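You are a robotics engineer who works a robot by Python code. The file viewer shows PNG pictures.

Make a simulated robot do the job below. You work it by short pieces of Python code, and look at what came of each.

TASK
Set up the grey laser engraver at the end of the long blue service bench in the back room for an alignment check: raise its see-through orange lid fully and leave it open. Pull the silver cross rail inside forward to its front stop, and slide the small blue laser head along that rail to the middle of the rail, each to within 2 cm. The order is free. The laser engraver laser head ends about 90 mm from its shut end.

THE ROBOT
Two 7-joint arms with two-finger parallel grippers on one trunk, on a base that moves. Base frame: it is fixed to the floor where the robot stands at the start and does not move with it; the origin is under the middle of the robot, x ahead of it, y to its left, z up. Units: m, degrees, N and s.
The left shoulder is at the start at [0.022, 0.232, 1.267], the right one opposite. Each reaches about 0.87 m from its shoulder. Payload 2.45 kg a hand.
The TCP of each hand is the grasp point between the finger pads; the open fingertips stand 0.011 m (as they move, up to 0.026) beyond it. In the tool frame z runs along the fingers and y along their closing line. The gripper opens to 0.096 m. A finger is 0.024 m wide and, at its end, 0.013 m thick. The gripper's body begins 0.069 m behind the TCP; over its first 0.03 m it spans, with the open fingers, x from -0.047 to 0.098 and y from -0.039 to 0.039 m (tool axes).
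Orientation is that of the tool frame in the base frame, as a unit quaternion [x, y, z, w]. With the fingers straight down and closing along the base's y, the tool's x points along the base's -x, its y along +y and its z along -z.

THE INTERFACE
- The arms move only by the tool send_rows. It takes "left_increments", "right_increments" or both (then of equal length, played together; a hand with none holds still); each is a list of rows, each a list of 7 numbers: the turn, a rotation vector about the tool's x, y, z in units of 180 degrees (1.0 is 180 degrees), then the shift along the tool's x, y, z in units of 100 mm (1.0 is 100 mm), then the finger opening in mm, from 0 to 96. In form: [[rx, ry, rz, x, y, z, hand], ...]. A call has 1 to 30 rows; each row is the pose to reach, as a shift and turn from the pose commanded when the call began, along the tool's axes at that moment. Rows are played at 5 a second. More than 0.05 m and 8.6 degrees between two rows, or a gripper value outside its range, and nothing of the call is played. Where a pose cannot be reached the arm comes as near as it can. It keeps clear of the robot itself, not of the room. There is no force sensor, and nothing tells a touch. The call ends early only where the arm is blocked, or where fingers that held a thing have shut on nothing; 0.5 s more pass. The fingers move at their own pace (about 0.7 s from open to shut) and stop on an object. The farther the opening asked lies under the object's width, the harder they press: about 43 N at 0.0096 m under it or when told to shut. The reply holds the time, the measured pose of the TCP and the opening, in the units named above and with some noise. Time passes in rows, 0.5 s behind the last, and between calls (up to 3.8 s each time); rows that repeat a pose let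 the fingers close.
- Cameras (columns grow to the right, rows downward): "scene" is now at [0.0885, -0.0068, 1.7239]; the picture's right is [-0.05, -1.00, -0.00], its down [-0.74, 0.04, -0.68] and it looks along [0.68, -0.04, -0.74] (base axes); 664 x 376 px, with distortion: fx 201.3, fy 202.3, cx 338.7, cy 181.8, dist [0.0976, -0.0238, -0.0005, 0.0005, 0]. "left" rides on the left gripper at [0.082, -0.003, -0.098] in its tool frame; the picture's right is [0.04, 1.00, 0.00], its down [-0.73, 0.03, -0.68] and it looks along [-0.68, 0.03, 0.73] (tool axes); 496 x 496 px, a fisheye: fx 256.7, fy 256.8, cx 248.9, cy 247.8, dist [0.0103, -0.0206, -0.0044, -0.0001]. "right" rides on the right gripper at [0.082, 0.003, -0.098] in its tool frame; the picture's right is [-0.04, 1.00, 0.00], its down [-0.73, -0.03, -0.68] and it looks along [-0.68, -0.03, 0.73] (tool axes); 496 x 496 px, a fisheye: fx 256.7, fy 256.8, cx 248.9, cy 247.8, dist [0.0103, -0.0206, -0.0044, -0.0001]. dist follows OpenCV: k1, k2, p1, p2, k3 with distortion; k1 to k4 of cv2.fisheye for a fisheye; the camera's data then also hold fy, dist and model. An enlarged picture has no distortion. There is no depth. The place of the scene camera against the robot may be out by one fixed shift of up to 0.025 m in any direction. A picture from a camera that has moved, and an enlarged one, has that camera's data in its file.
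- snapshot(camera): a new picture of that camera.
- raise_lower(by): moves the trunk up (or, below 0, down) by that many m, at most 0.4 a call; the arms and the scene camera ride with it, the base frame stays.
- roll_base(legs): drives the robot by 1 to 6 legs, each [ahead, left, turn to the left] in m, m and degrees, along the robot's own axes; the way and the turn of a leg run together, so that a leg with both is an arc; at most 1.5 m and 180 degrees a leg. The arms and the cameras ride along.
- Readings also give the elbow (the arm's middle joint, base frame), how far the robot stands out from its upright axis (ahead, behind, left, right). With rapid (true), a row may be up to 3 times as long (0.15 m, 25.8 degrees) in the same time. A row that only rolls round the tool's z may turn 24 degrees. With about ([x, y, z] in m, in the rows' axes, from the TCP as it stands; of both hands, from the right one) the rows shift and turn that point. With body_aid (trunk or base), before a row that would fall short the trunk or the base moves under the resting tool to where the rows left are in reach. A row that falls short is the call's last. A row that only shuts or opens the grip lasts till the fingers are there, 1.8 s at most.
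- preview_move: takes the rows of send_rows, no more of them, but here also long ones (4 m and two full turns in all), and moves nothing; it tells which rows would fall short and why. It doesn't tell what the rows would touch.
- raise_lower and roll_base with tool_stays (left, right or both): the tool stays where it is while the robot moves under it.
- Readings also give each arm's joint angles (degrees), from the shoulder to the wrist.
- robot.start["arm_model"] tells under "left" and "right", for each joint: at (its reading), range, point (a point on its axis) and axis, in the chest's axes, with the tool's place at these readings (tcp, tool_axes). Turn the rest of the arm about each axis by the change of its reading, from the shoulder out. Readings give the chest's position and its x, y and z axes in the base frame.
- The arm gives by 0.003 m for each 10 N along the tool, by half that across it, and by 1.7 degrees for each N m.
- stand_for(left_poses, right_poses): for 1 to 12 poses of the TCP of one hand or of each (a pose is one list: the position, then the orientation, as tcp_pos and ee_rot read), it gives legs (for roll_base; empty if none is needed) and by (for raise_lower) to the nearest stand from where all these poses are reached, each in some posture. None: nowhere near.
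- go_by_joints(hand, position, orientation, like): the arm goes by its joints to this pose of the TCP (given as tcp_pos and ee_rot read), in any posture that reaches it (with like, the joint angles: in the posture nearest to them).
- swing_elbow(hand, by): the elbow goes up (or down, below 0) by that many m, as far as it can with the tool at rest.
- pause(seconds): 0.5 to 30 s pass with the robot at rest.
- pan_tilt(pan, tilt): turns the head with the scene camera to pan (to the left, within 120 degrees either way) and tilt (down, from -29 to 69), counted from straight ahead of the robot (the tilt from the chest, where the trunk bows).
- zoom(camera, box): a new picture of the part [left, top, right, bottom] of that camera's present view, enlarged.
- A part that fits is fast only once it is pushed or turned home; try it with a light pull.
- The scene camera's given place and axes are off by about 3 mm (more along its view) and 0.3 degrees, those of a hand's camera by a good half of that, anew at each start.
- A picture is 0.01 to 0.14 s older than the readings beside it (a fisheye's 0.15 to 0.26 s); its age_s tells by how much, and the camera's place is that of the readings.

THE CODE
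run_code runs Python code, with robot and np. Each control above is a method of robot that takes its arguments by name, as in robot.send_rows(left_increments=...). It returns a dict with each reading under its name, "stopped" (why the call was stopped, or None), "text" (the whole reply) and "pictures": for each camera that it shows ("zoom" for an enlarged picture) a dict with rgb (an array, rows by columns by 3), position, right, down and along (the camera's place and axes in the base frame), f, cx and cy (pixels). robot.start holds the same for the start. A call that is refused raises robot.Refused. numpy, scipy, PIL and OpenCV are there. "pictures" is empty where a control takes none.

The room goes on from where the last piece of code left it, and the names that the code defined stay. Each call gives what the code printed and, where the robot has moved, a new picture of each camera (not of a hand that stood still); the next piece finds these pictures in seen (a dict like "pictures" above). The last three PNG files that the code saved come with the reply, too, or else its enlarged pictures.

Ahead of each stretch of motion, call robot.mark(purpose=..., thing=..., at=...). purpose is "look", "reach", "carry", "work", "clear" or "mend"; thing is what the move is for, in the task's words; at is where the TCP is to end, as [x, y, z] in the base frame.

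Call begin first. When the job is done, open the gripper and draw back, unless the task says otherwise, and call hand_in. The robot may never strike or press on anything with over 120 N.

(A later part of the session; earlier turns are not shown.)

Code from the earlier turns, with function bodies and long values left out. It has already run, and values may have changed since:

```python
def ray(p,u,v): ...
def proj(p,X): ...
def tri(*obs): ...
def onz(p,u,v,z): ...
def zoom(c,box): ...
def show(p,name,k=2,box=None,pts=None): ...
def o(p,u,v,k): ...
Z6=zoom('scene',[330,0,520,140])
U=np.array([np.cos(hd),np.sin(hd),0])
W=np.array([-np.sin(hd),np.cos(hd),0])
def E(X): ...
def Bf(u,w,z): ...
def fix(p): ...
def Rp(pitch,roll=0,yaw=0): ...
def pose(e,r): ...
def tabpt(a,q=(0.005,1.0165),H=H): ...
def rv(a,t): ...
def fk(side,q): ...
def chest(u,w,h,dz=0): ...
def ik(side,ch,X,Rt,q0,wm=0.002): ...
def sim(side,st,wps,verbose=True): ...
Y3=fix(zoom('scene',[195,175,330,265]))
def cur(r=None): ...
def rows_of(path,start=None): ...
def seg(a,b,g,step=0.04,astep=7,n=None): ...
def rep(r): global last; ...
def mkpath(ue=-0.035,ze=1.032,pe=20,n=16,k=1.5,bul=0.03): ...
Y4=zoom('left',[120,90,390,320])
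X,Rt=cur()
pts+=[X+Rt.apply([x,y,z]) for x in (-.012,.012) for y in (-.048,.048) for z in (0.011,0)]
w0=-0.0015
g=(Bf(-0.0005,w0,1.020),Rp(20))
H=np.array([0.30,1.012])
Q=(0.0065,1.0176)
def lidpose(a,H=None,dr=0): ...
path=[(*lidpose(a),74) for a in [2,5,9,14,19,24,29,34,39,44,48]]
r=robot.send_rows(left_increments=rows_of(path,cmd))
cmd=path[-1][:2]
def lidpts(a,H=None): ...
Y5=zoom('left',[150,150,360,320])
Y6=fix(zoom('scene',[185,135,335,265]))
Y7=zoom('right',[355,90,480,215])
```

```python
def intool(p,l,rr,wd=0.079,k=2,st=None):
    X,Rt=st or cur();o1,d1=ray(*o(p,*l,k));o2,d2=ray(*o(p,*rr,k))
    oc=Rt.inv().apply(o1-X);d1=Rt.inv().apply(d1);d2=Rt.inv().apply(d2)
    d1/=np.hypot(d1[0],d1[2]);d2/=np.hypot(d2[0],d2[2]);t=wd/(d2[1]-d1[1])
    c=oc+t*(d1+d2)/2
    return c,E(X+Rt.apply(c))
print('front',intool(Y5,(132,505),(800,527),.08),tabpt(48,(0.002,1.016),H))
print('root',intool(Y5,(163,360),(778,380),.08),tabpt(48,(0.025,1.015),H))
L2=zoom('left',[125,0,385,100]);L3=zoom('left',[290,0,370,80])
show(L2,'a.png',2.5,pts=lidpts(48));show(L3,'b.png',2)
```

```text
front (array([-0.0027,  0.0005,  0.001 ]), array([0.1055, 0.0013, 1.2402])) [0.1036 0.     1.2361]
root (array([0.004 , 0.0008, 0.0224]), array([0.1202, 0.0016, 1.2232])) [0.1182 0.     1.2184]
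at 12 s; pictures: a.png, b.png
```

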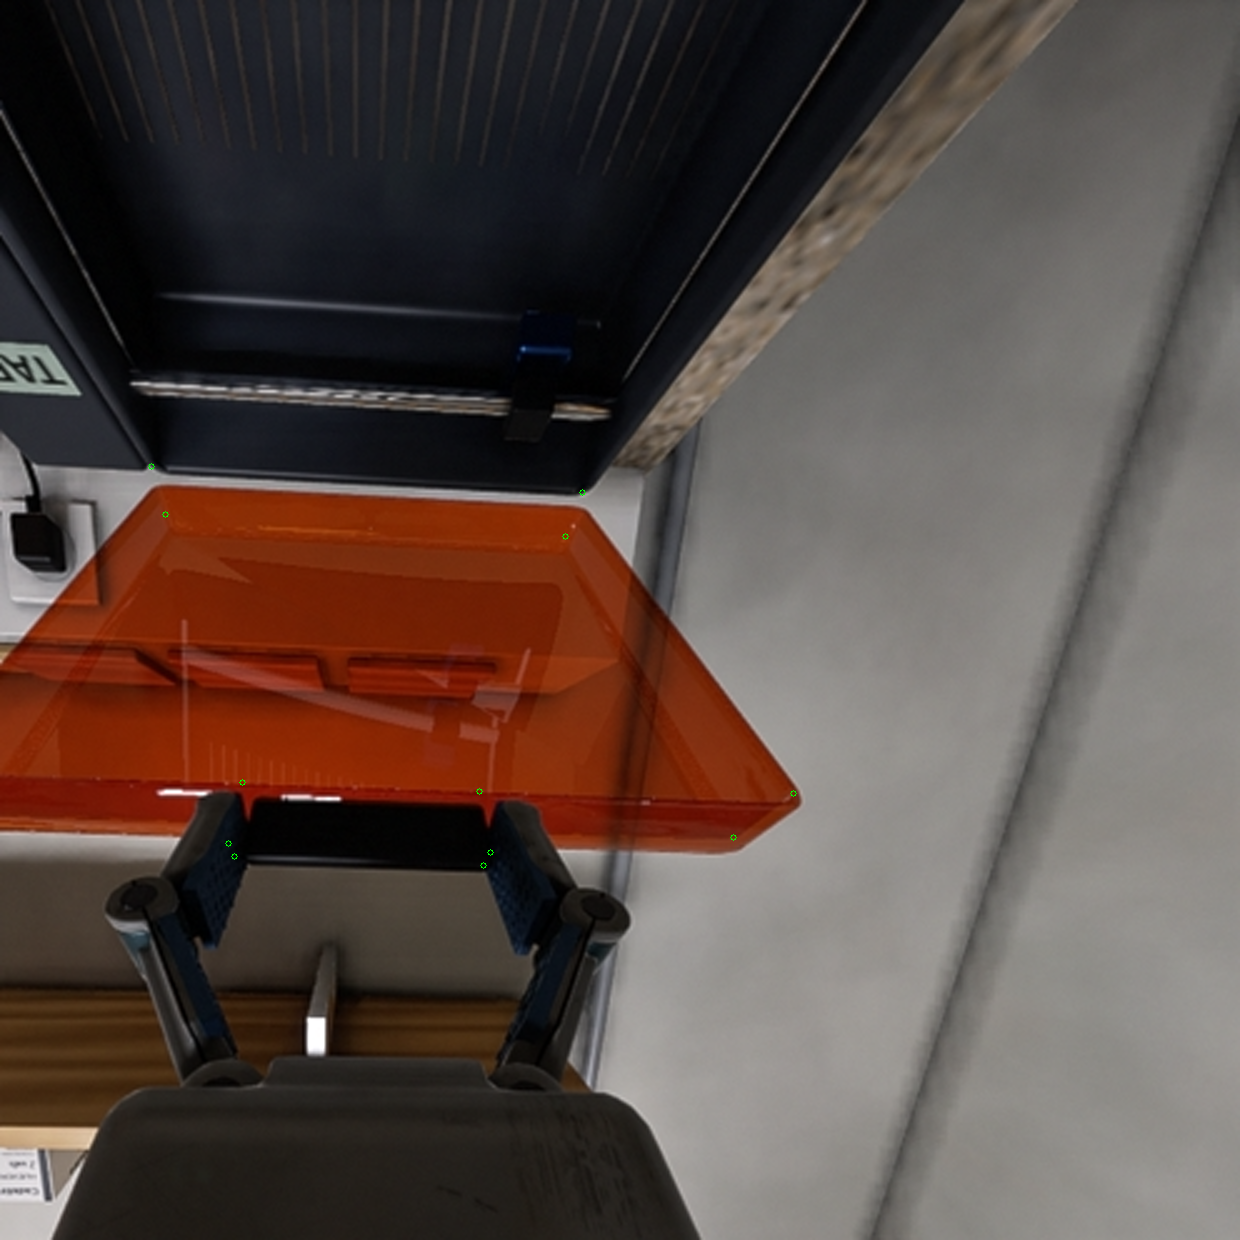

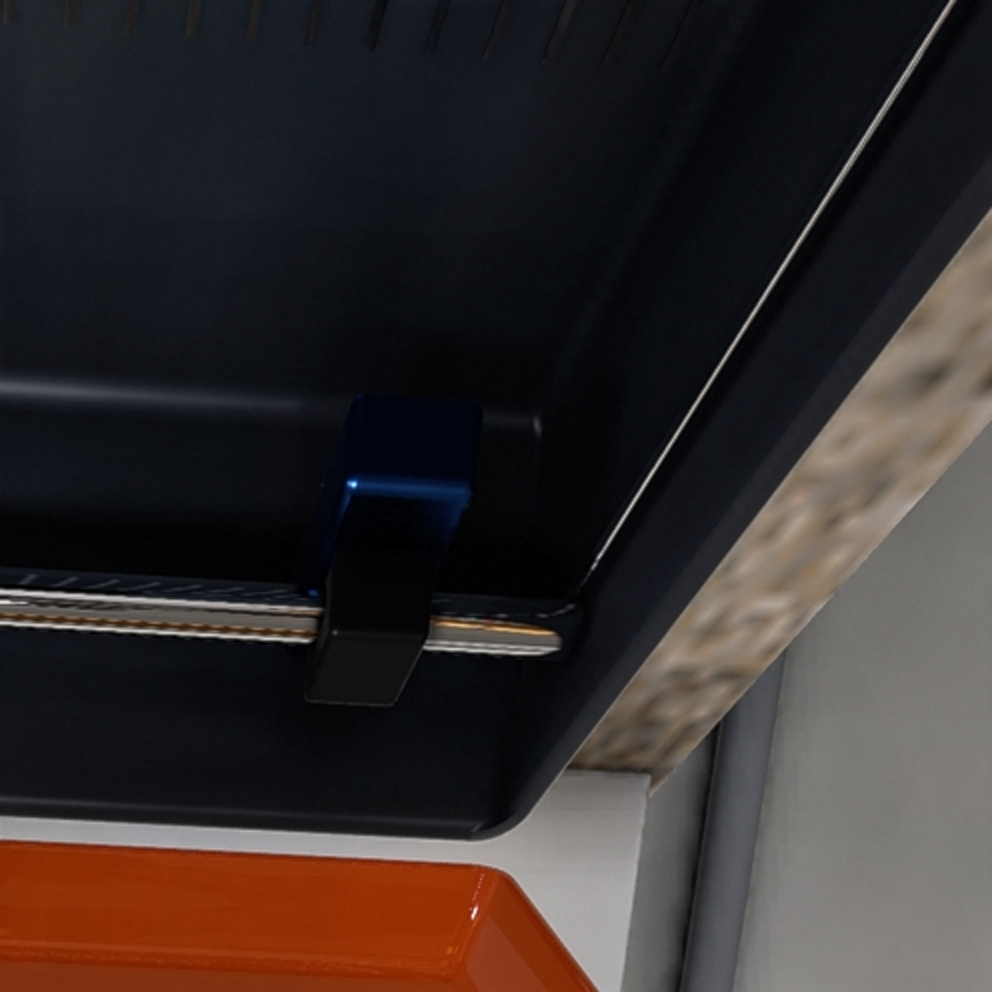

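```python
print('green before',E(onz(*o(Y3,1005,486,2),1.015)),'now',E(onz(*o(Y6,929,622,2),1.015)))
print('disp before',E(onz(*o(Y3,1024,190,2),1.01)),'now',E(onz(*o(Y6,939,424,2),1.01)))
def onw(p,u,v,w):
    oo,d=ray(p,u,v);return E(oo+d*(w-E(oo)[1])/(d@W))
def onu(p,u,v,uu):
    oo,d=ray(p,u,v);return E(oo+d*(uu-E(oo)[0])/(d@U))
print('body rear top',onu(*o(L2,370,483,2.5),0.299),'lid rear bottom',onu(*o(L2,370,497,2.5),0.303),'lid rear top in',onu(*o(L2,370,540,2.5),0.318))
print('front bottom',onw(*o(L2,803,803,2.5),0.1465),'front top',onw(*o(L2,740,854,2.5),0.1465))
print(tabpt(48,(0.025,1.010),H),tabpt(48,(0.025,1.035),H))
print('rear top R',E(tri(o(Y6,893,326,2),o(Y7,236,958,2))[0]),'front top L',E(tri(o(Y6,361,361,2),o(Y7,754,886,2),o(L2,740,854,2.5))[0]))
print('ledge',E(tri(o(Y6,436,232,2),o(fix(Z6),233,467,1.5))[0]))
```

```text
green before [ 0.0506 -0.1917  1.015 ] now [ 0.0505 -0.1919  1.015 ]
disp before [ 0.2287 -0.1904  1.01  ] now [ 0.2295 -0.1906  1.01  ]
body rear top [ 0.299  -0.001   1.0126] lid rear bottom [ 0.303  -0.0006  1.0183] lid rear top in [0.318  0.0005 1.0363]
front bottom [0.1126 0.1465 1.2182] front top [0.131  0.1465 1.2381]
[0.1145 0.     1.215 ] [0.1331 0.     1.2318]
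rear top R [ 0.3129 -0.1506  1.0396] front top L [0.1316 0.1434 1.2374]
ledge [0.4119 0.2553 1.0752]
at 12 s; pictures: none, as the robot has not moved
```

```python
H=np.array([0.305,1.013]);w0=-0.0005
print(robot.preview_move(left_increments=rows_of([(*lidpose(a),77) for a in np.arange(52,116,5)],cmd))['text'])
def lidgo(angs,g=77):
    global cmd,Y5,Y6,Y7
    path=[(*lidpose(a),g) for a in angs]
    r=robot.send_rows(left_increments=rows_of(path,cmd));rep(r);cmd=path[-1][:2]
    print('dev',E(cur()[0])-E(cmd[0]))
    a=angs[-1]
    Y5=zoom('left',[150,150,360,320]);Y6=fix(zoom('scene',[185,115,345,270]));Y7=zoom('right',[355,120,480,245])
    show(Y5,'a.png',1.5,pts=lidpts(a));show(Y6,'b.png',2,pts=lidpts(a)+[Bf(0.0506,-0.1917,1.015),Bf(0.229,-0.1904,1.01)]);show(Y7,'c.png',1.5,pts=lidpts(a))
lidgo([51,55,60,65,69,73,76,78])
```

```text
left hand would fall short: row 13 (row 13: the arm is stretched; short by 0.012 m and 0.0 degrees; no clear posture reaches the last pose from here; it does with the base 0.1 m ahead and 0.0 to the left; with body_aid the robot looks for a place from which the rows are in reach)
stopped None t 14.5 tcp [0.2443 0.     1.3058] pitch 35.4 y.W [ 0.0088  0.9999 -0.0062] grip 0.0801 q [109.6, 51.2, -105.4, 94.7, 58.4, -51.2, 57.8] elbow [-0.1901  0.1892  1.4305] chest [-0.4276 -0.2899  1.3566]
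dev [ 0.0026  0.0005 -0.0041]
at 14 s; pictures: scene, left, a.png, b.png, c.png
```

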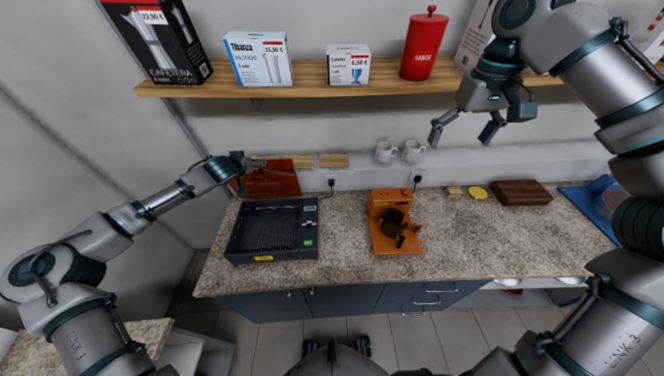

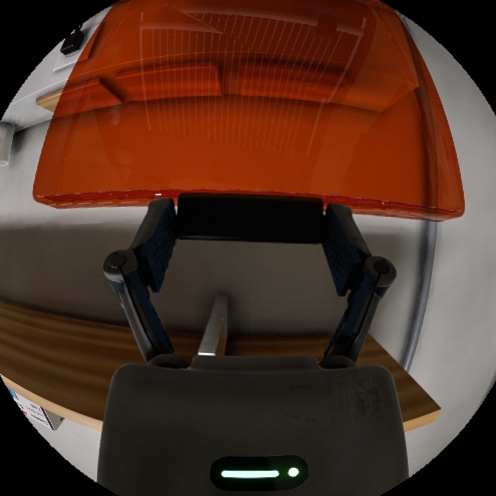

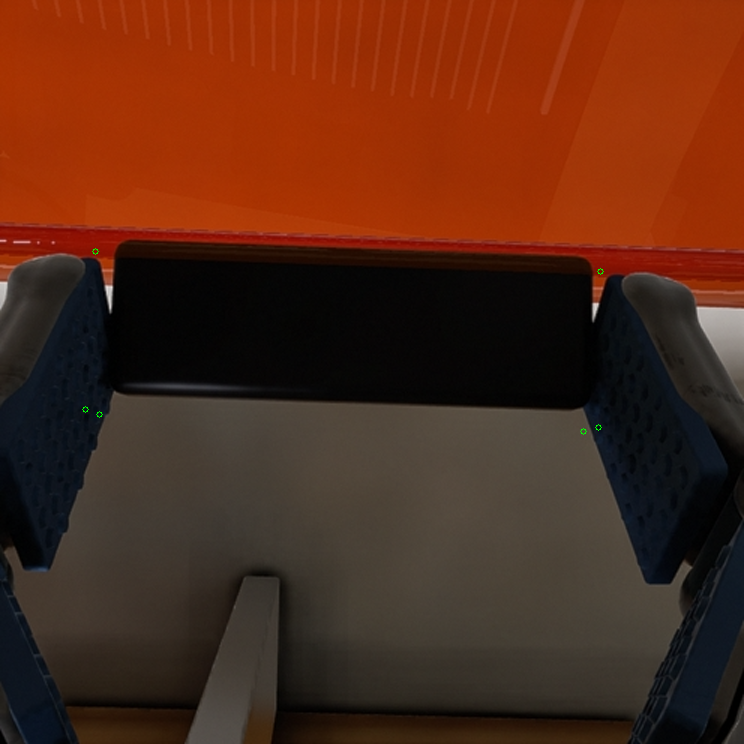

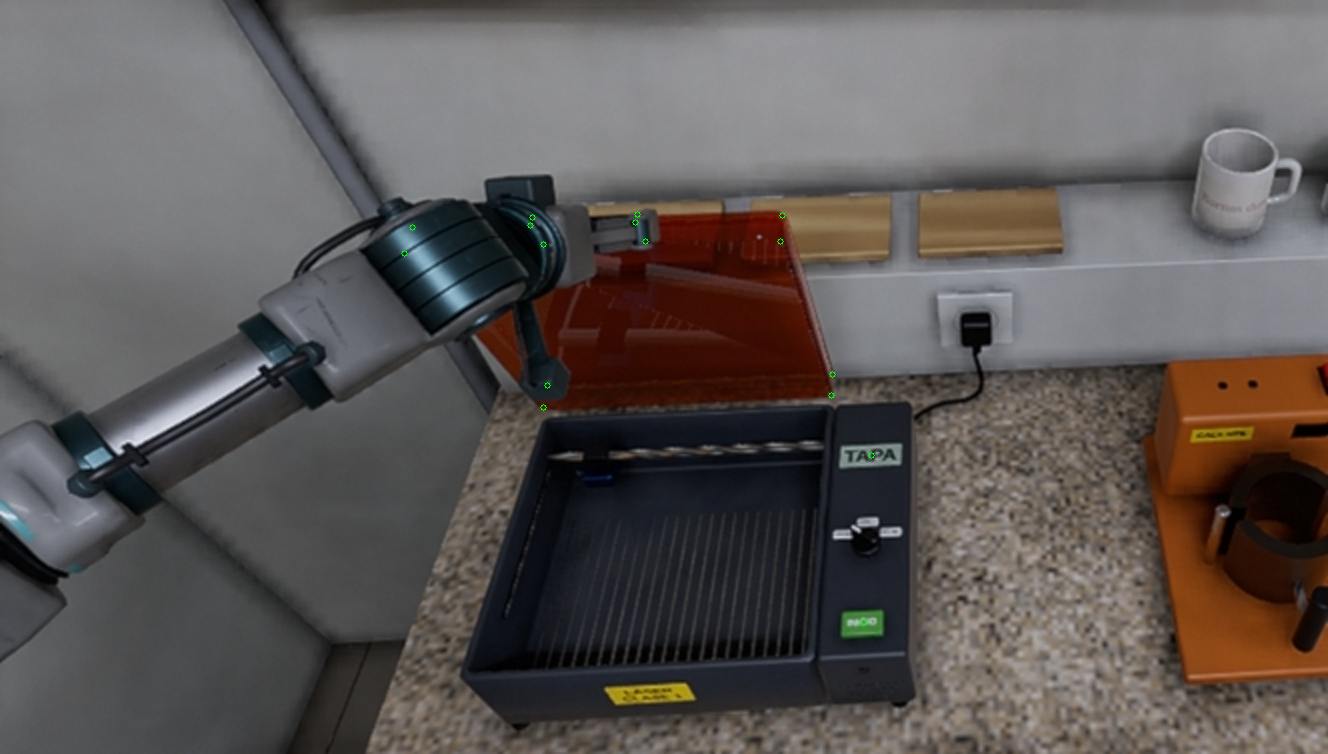

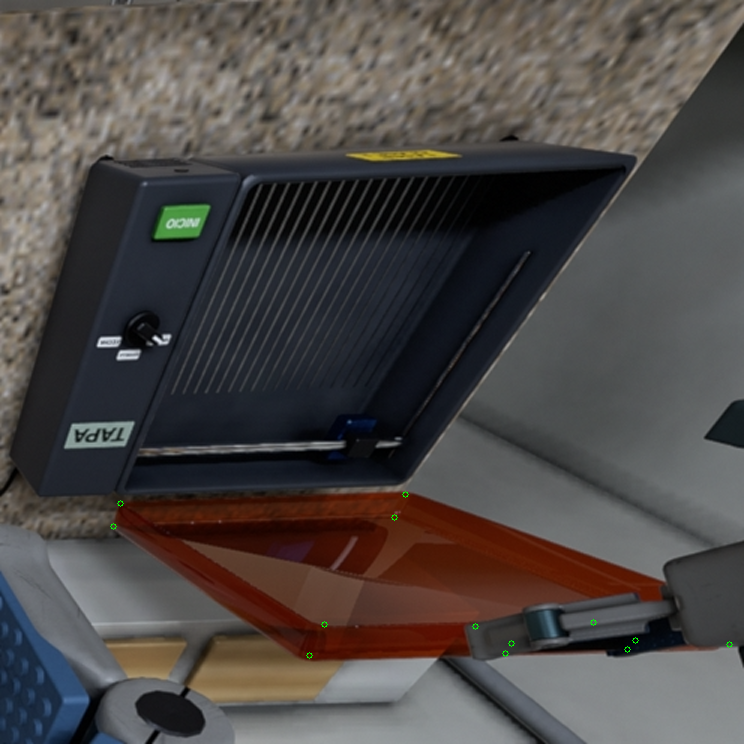

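```python
print('front',intool(Y5,(110,385),(592,400),.079,1.5),tabpt(78,(0.002,1.016),H))
M1=(Y6,Y7)
M2=(fix(zoom('scene',[230,192,285,225])),zoom('right',[430,170,470,210]))
H=np.array([0.304,1.011])
lidgo([81,84,87,89,91])
```

```text
front (array([-0.0053,  0.001 ,  0.0033]), array([0.25  , 0.001 , 1.3082])) [0.2449 0.     1.31  ]
stopped None t 15.9 tcp [0.3091 0.0011 1.3114] pitch 36.6 y.W [ 0.0039  1.     -0.0046] grip 0.0801 q [106.8, 41.0, -104.3, 74.4, 67.7, -46.6, 45.9] elbow [-0.1484  0.1437  1.4282] chest [-0.4276 -0.2927  1.3569]
dev [-0.001   0.0016 -0.0011]
at 16 s; pictures: scene, left, a.png, b.png, c.png
```

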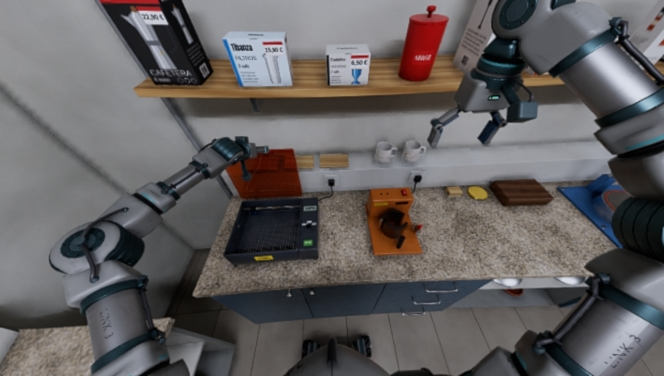

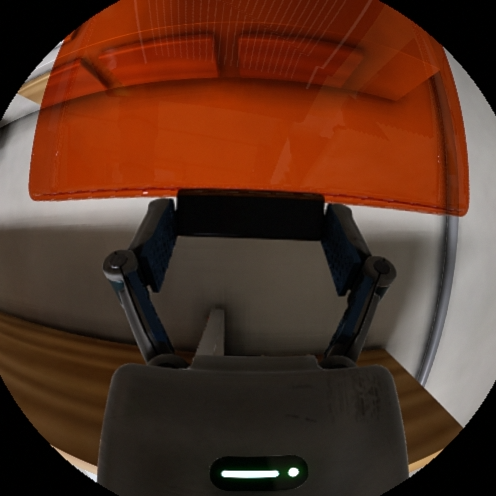

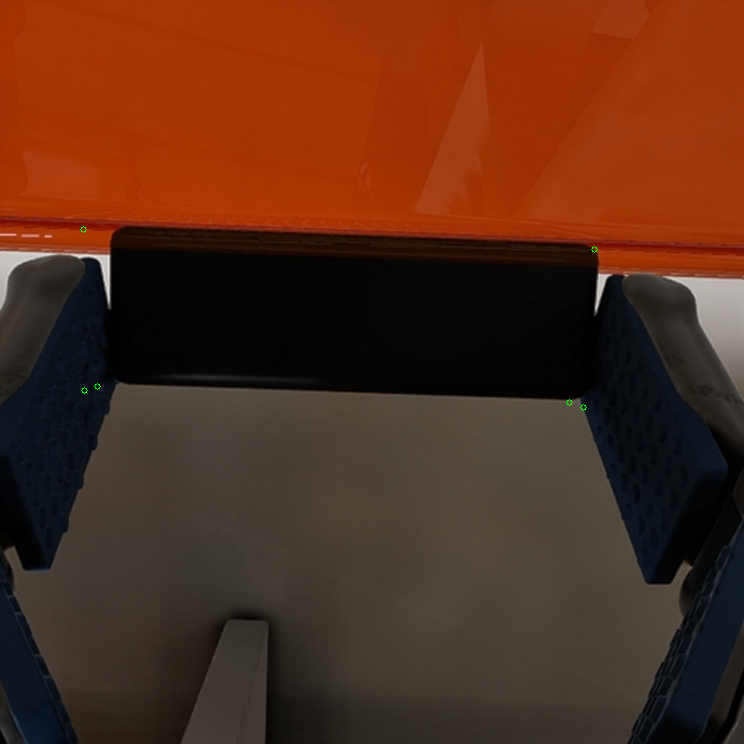

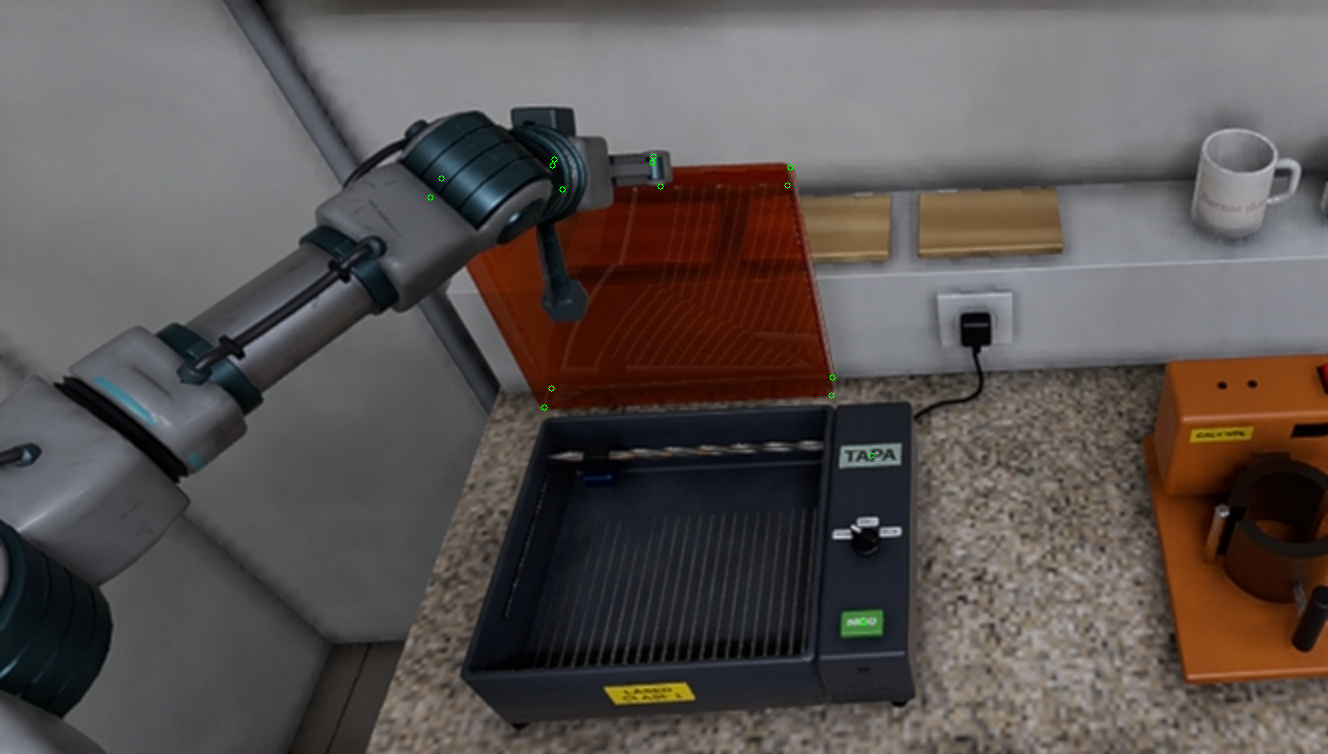

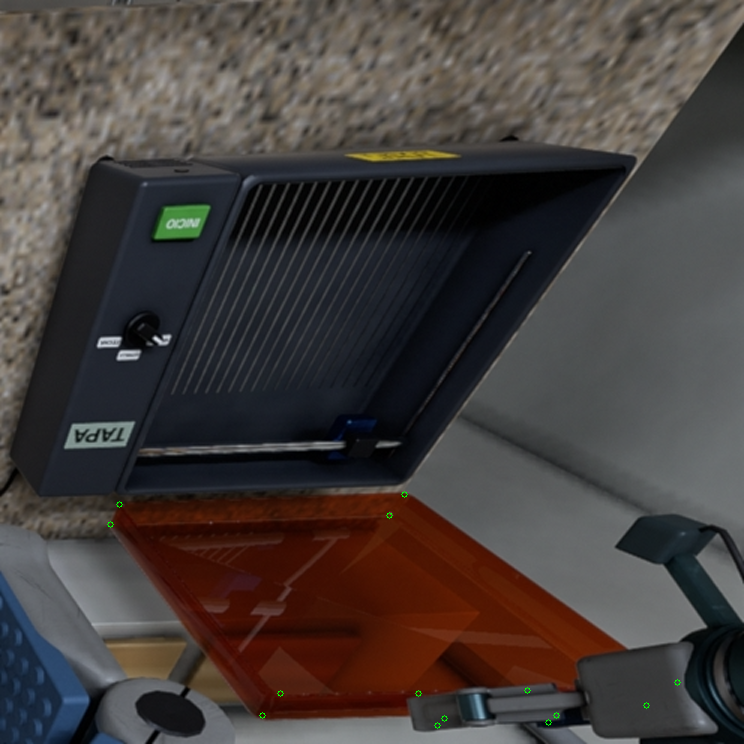

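```python
print('front',intool(Y5,(110,375),(594,390),.079,1.5),tabpt(91,(0.002,1.016),H))
print('bracket front bottom',E(tri(o(Y4,502,1149,2.5),o(L2,316,1018,2.5),o(fix(Z6),484,245,1.5))[0]))
print('bracket rear bottom',E(tri(o(Y4,517,997,2.5),o(L2,328,945,2.5),o(Y5,246,620,1.5))[0]))
T1=fix(zoom('scene',[205,125,285,190]));T2=zoom('right',[420,240,495,320])
X,Rt=cur()
pts=[X+Rt.apply([x,-0.02,z]) for x in (-0.07,-0.047) for z in (-0.08,-0.15)]+[X+Rt.apply([0,0,-0.207])]
show(T1,'a.png',1.5,pts=pts);show(T2,'b.png',2,pts=pts)
```

```text
front (array([-0.0045,  0.0014,  0.0044]), array([0.3153, 0.0025, 1.3124])) [0.3143 0.     1.3129]
bracket front bottom [ 0.3554 -0.038   1.4434]
bracket rear bottom [ 0.5408 -0.0368  1.436 ]
at 16 s; pictures: a.png, b.png
```

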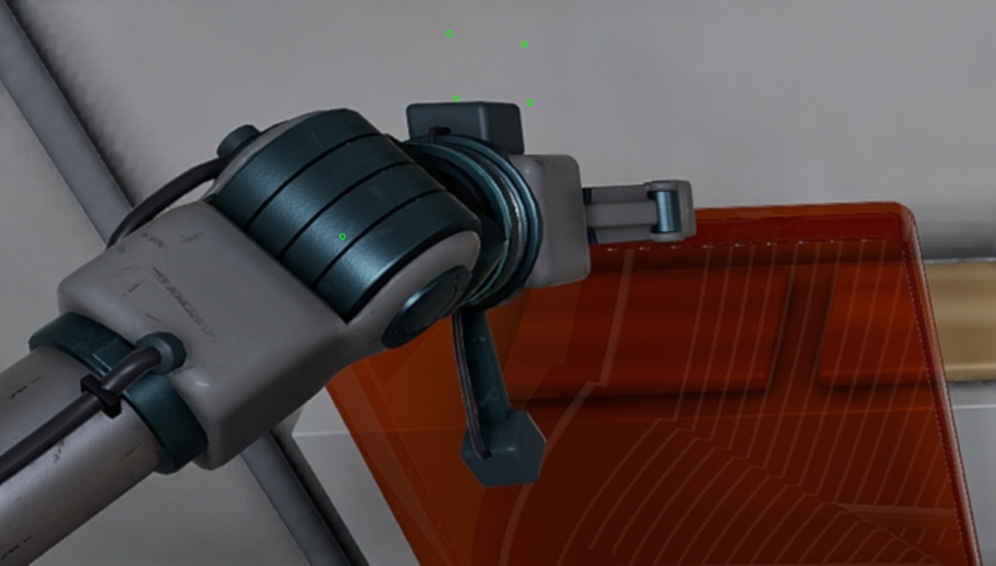

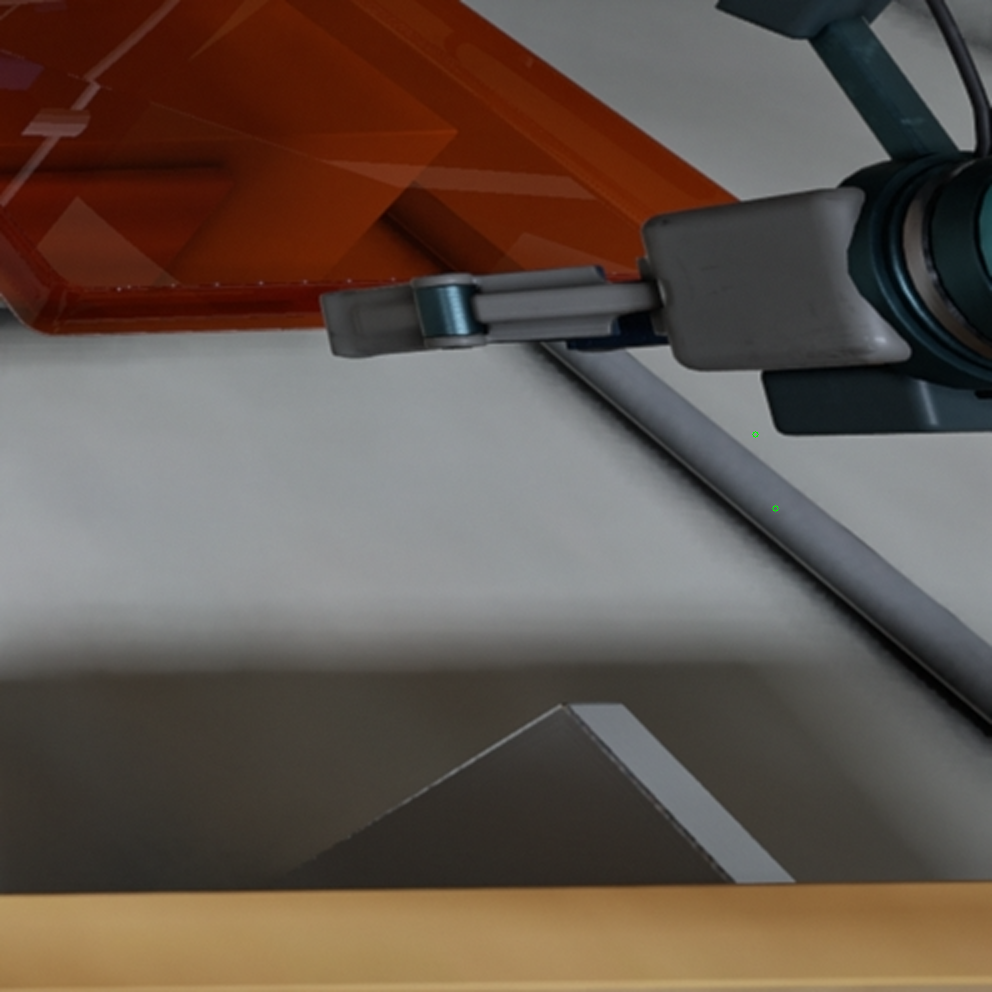

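```python
H=np.array([0.3035,1.0105])
lidgo([93,95,97,98])
```

```text
stopped None t 17.4 tcp [0.3429 0.0021 1.3148] pitch 36.5 y.W [0.0042 1.     0.0005] grip 0.0797 q [104.3, 34.4, -102.9, 60.9, 73.5, -44.7, 37.0] elbow [-0.1235  0.1087  1.4269] chest [-0.4336 -0.2929  1.3561]
dev [-0.0033  0.0026  0.007 ]
at 17 s; pictures: scene, right, left, a.png, b.png, c.png
```

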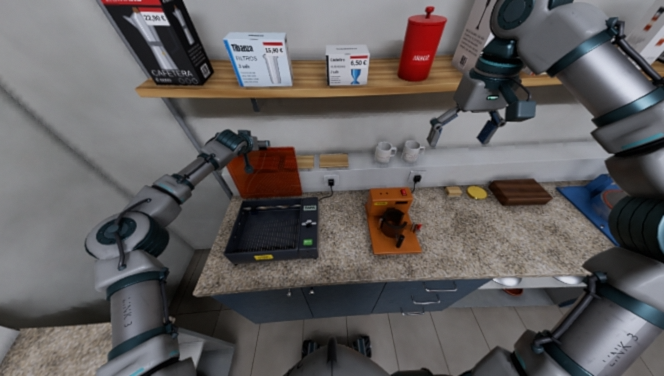

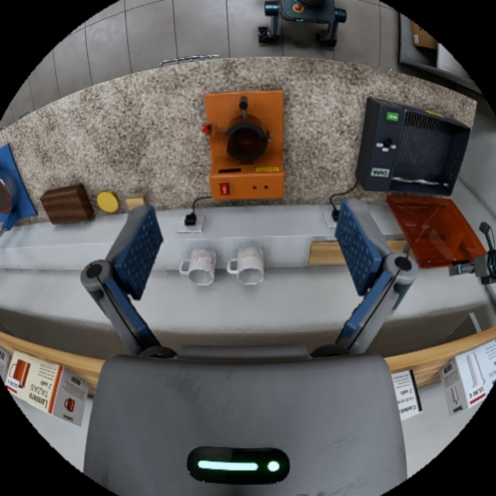

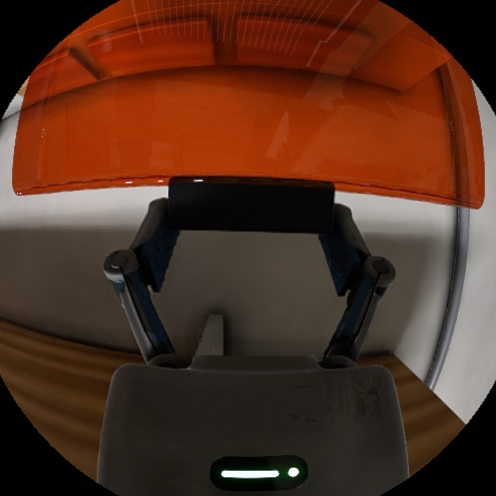

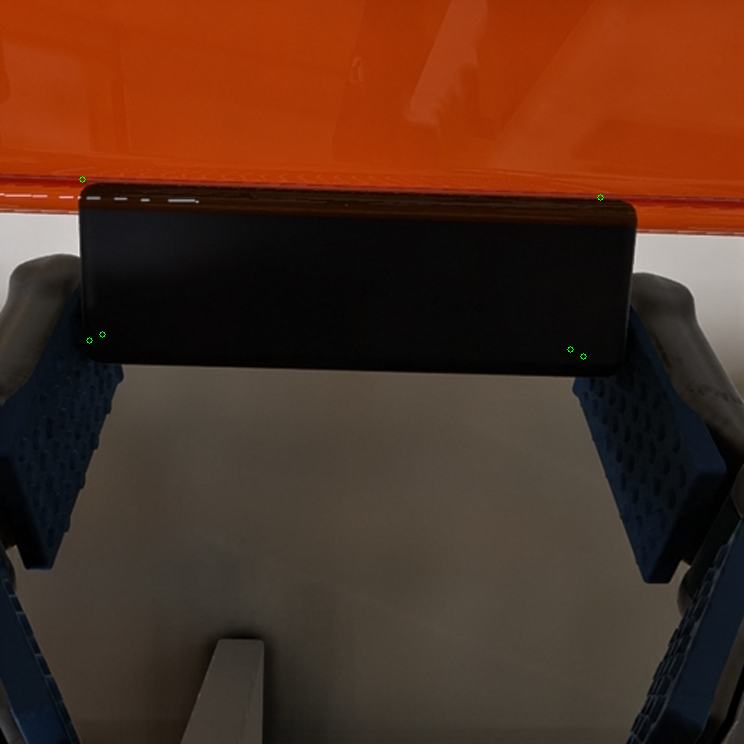

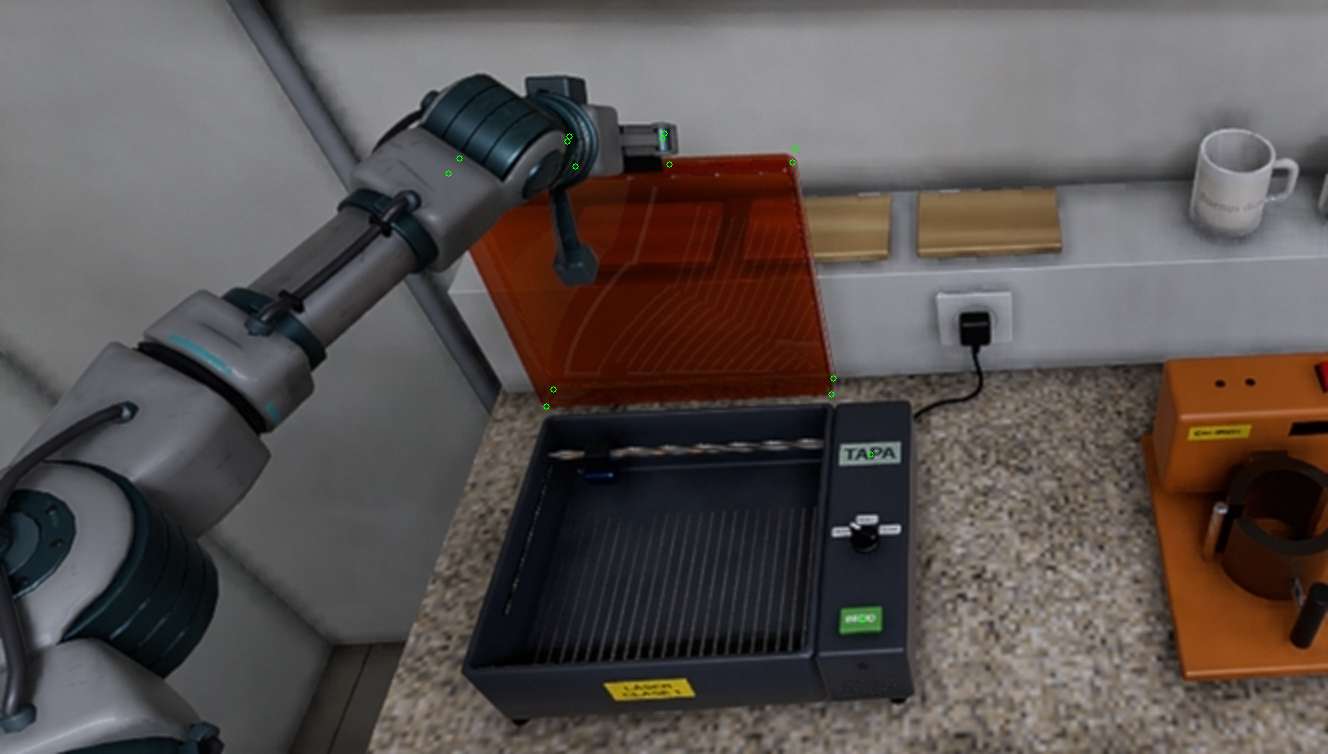

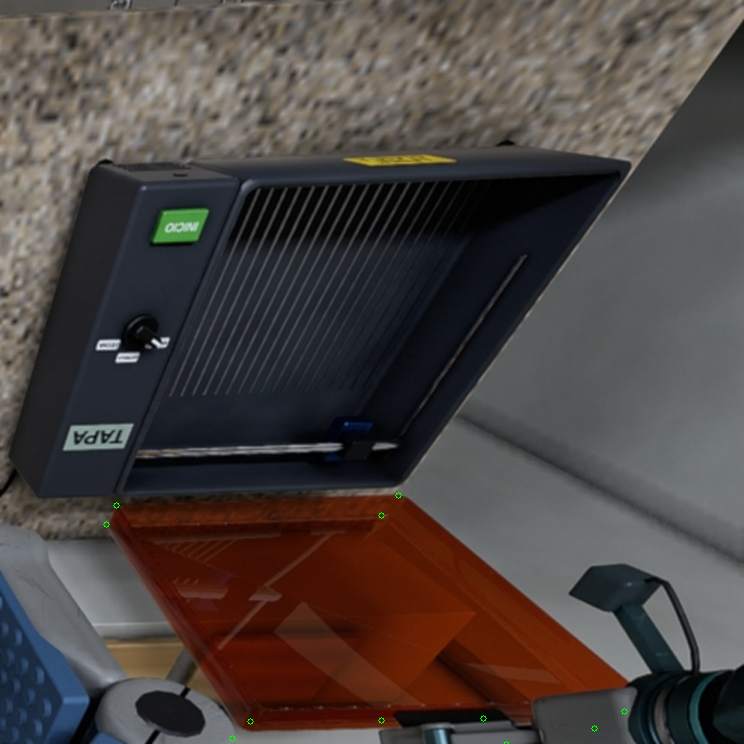

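```python
print('front',intool(Y5,(82,352),(627,367),.079,1.5),[tabpt(a,(0.002,1.016),H) for a in (94,95,96)])
def showg(p,name,k=2,pts=None,gam=0.5):
    q=dict(p);q['rgb']=(255*(p['rgb']/255.)**gam).astype(np.uint8);show(q,name,k,pts=pts)
showg(M2[0],'a.png');showg(M2[1],'b.png');showg(L3,'c.png')
```

```text
front (array([ 0.0069,  0.    , -0.0042]), array([0.3354, 0.0022, 1.3118])) [array([0.33  , 0.    , 1.3109]), array([0.3353, 0.    , 1.3104]), array([0.3405, 0.    , 1.3098])]
at 17 s; pictures: a.png, b.png, c.png
```

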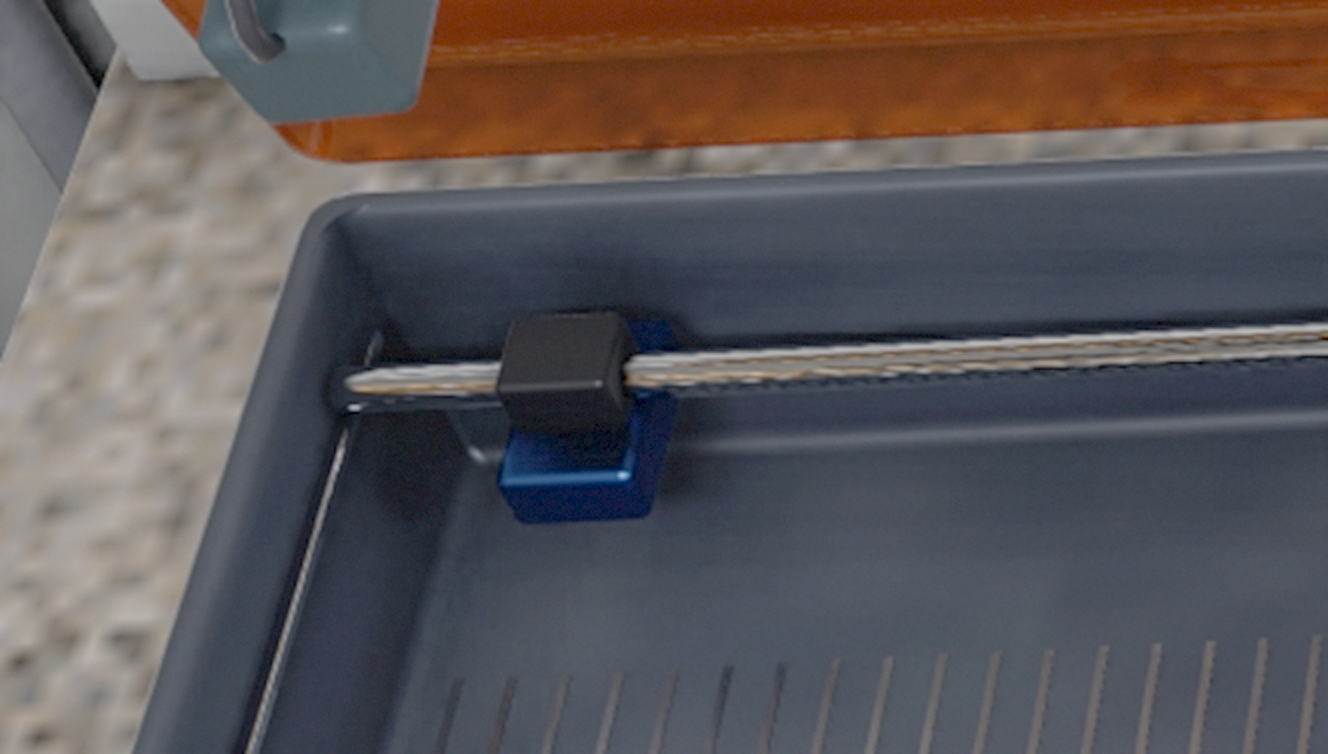

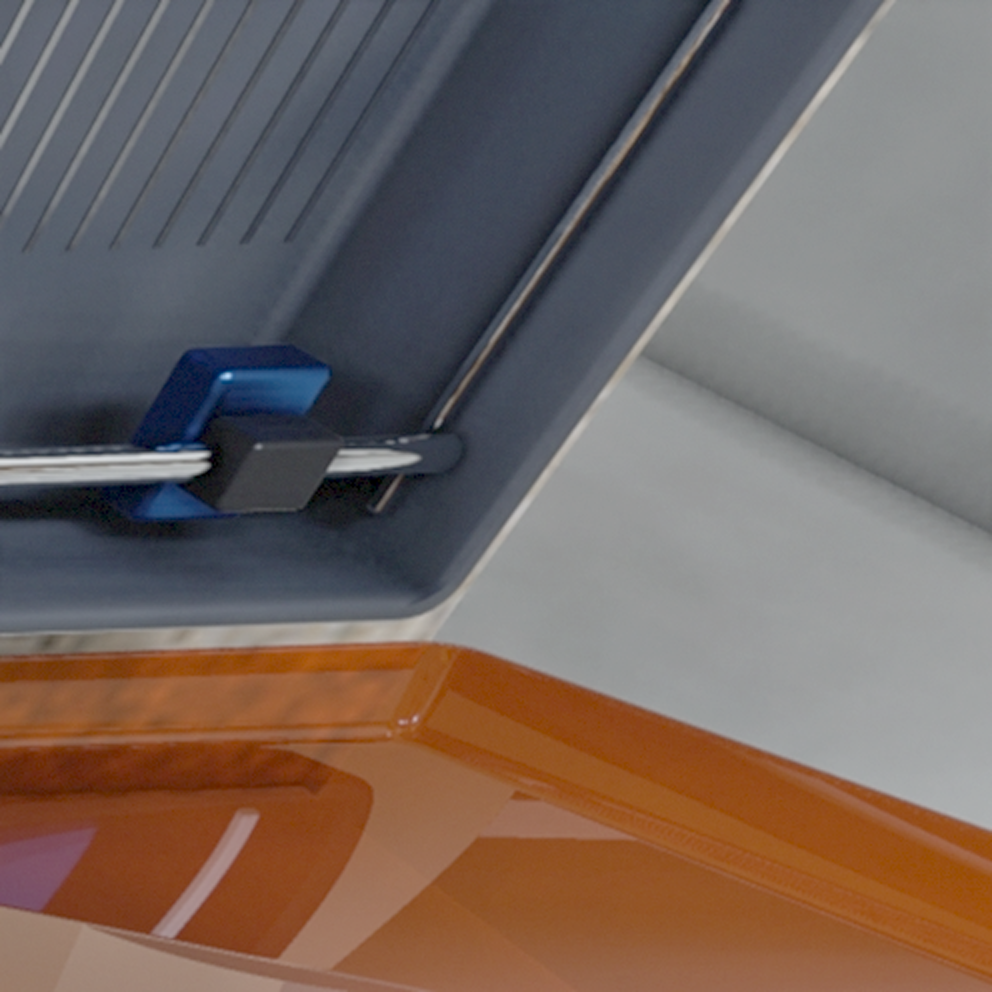

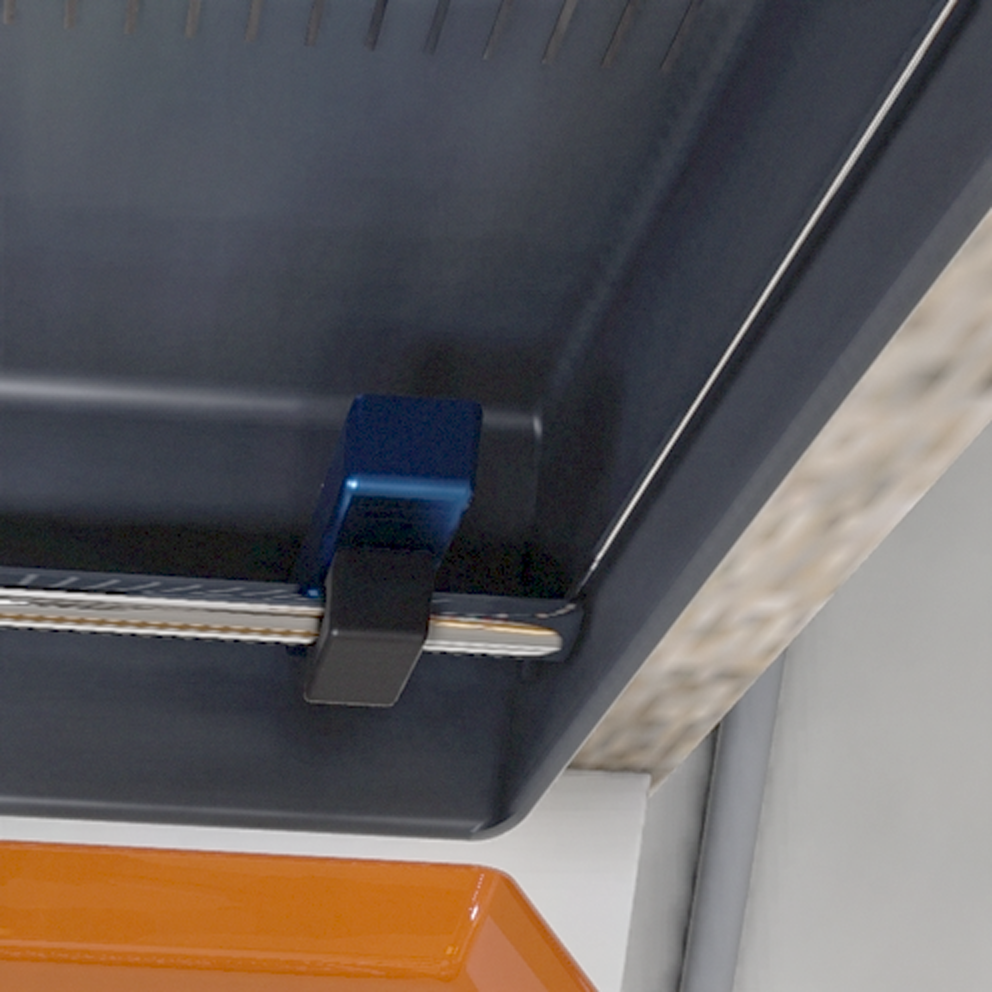

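```python
def T(name,*ob):
    X,e=tri(*ob);print(name,E(X),e);return E(X)
a,b=M2
T('car FR top',o(a,604,384,2),o(b,256,447,2),o(L3,335,633,2))
T('car FL top',o(a,497,388,2),o(b,341,441,2),o(L3,428,634,2))
T('car BL top',o(a,512,317,2),o(b,301,511,2),o(L3,394,706,2))
T('car BR top',o(a,622,311,2),o(b,218,513,2),o(L3,305,701,2))
T('blue FR top',o(a,625,475,2),o(b,227,377,2),o(L3,353,485,2))
T('blue FL top',o(a,500,481,2),o(b,330,371,2),o(L3,473,490,2))
T('blue FR bot',o(a,648,517,2),o(b,186,350,2),o(L3,357,395,2))
T('rail left end',o(a,340,386,2),o(b,445,453,2),o(L3,570,630,2))
T('guide front',o(M1[0],506,616,2),o(M1[1],529,252,1.5))
T('guide back',o(a,378,336,2),o(b,375,511,2))
T('bed',o(a,459,679,2),o(b,289,241,2),o(L3,665,68,2))
print('back wall top',onz(*o(a,800,168,2),1.01),E(onz(*o(a,800,168,2),1.01)),E(onz(*o(a,800,188,2),1.008)),E(onz(*o(b,200,625,2),1.01)),E(onz(*o(b,200,605,2),1.008)))
print('rail dia',onu(*o(L3,150,572,2),0.258),onu(*o(L3,150,638,2),0.258))
print('front wall',E(onz(*o(M1[0],650,665,2),1.01)),E(onz(*o(M1[0],650,675,2),1.008)))
```

```text
car FR top [0.2478 0.0765 1.0027] [0.0031, 0.0015, 0.0044]
car FL top [0.2472 0.0983 1.0027] [0.0023, 0.0018, 0.0038]
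car BL top [0.266  0.099  1.0033] [0.0026, 0.0016, 0.0036]
car BR top [0.2656 0.0761 1.0039] [0.0027, 0.0012, 0.0037]
blue FR top [0.2368 0.0747 0.9844] [0.0029, 0.0014, 0.0041]
blue FL top [0.2359 0.1006 0.9851] [0.0026, 0.0015, 0.0039]
blue FR bot [0.2361 0.0738 0.9692] [0.0028, 0.0015, 0.0041]
rail left end [0.255  0.1356 0.9948] [0.002, 0.0013, 0.003]
guide front [0.0871 0.1323 0.9874] [0.0006, 0.0006]
guide back [0.2754 0.1358 0.984 ] [0.0014, 0.0014]
bed [0.2259 0.1262 0.924 ] [0.0028, 0.0013, 0.004]
back wall top [ 0.9754 -0.2763  1.01  ] [0.2954 0.0404 1.01  ] [0.2914 0.0401 1.008 ] [0.2955 0.0832 1.01  ] [0.2905 0.0817 1.008 ]
rail dia [0.258  0.0367 0.9892] [0.258  0.0376 1.0022]
front wall [ 0.0236 -0.0138  1.01  ] [ 0.0158 -0.0148  1.008 ]
at 17 s; pictures: none, as the robot has not moved
```

```python
from scipy.interpolate import CubicSpline
RAIL=np.array([0.2555,0.0,0.993])
def railpose(u,w,pitch,back,z=0.993):
    Rt=Rp(pitch,90);return Bf(u,w,z)-back*Rt.as_matrix()[:,2],Rt
e0=E(cmd[0]);p0=np.degrees(np.arcsin(-cmd[1].as_matrix()[2,2]));print(e0,p0)
rel=[(cmd[0],cmd[1],96),(Bf(*(e0+[-0.015,0,0.006])),cmd[1],96),(Bf(*(e0+[-0.045,0,0.008])),cmd[1],96),(Bf(*(e0+[-0.07,0,0.0])),cmd[1],96)]
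pre=railpose(RAIL[0],0,70,0.062);e1=E(pre[0]);print(e1)
c0=e0+[-0.07,0,0.0];c1=c0+[-0.05,0,-0.04];c2=e1+0.08*np.array([-0.342,0,0.94])
down=[]
for t in np.linspace(0,1,14)[1:]:
    e=(1-t)**3*c0+3*(1-t)**2*t*c1+3*(1-t)*t*t*c2+t**3*e1
    down.append((Bf(*e),Rp(p0+(70-p0)*t,90*t),float(np.interp(t,[0,.7],[96,28]))))
rest=[(*railpose(RAIL[0],0,70,0.015),28)]+[(*railpose(u,0,70,0.015),28) for u in (0.22,0.18,0.14,0.10,0.08)]+[(*railpose(0.107,w,p,0.024),28) for w,p in ((0.02,77),(0.05,84),(0.088,90),(0.04,90),(0,90))]
print(robot.preview_move(left_increments=rows_of(rel+down+rest,cmd))['text'])
```

```text
[ 0.3463 -0.0005  1.3078] 36.800000000000004
[0.2343 0.     1.0513]
every row is in reach
at 17 s; pictures: scene
```

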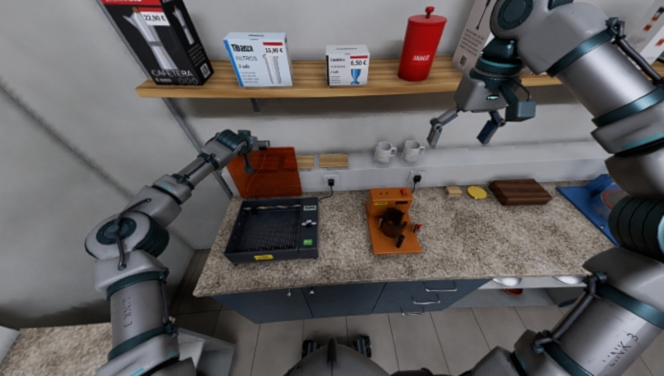

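```python
robot.mark(purpose='clear',thing='see-through orange lid of the laser engraver',at=list(map(float,rel[-1][0])))
r=robot.send_rows(left_increments=rows_of(rel,cmd));rep(r);cmd=rel[-1][:2]
Y5=zoom('left',[120,110,380,300]);Y6=fix(zoom('scene',[185,115,345,270]))
w0=0.001
show(Y5,'a.png',2,pts=lidpts(95));show(Y6,'b.png',2,pts=lidpts(95)+[Bf(0.0506,-0.1917,1.015),Bf(0.229,-0.1904,1.01)])
```

```text
stopped None t 18.9 tcp [0.2754 0.0016 1.3087] pitch 36.4 y.W [-0.0001  1.     -0.0008] grip 0.0954 q [108.8, 45.6, -106.0, 84.1, 63.7, -48.7, 51.9] elbow [-0.1671  0.164   1.4344] chest [-0.432  -0.2914  1.3568]
at 19 s; pictures: scene, left, a.png, b.png
```

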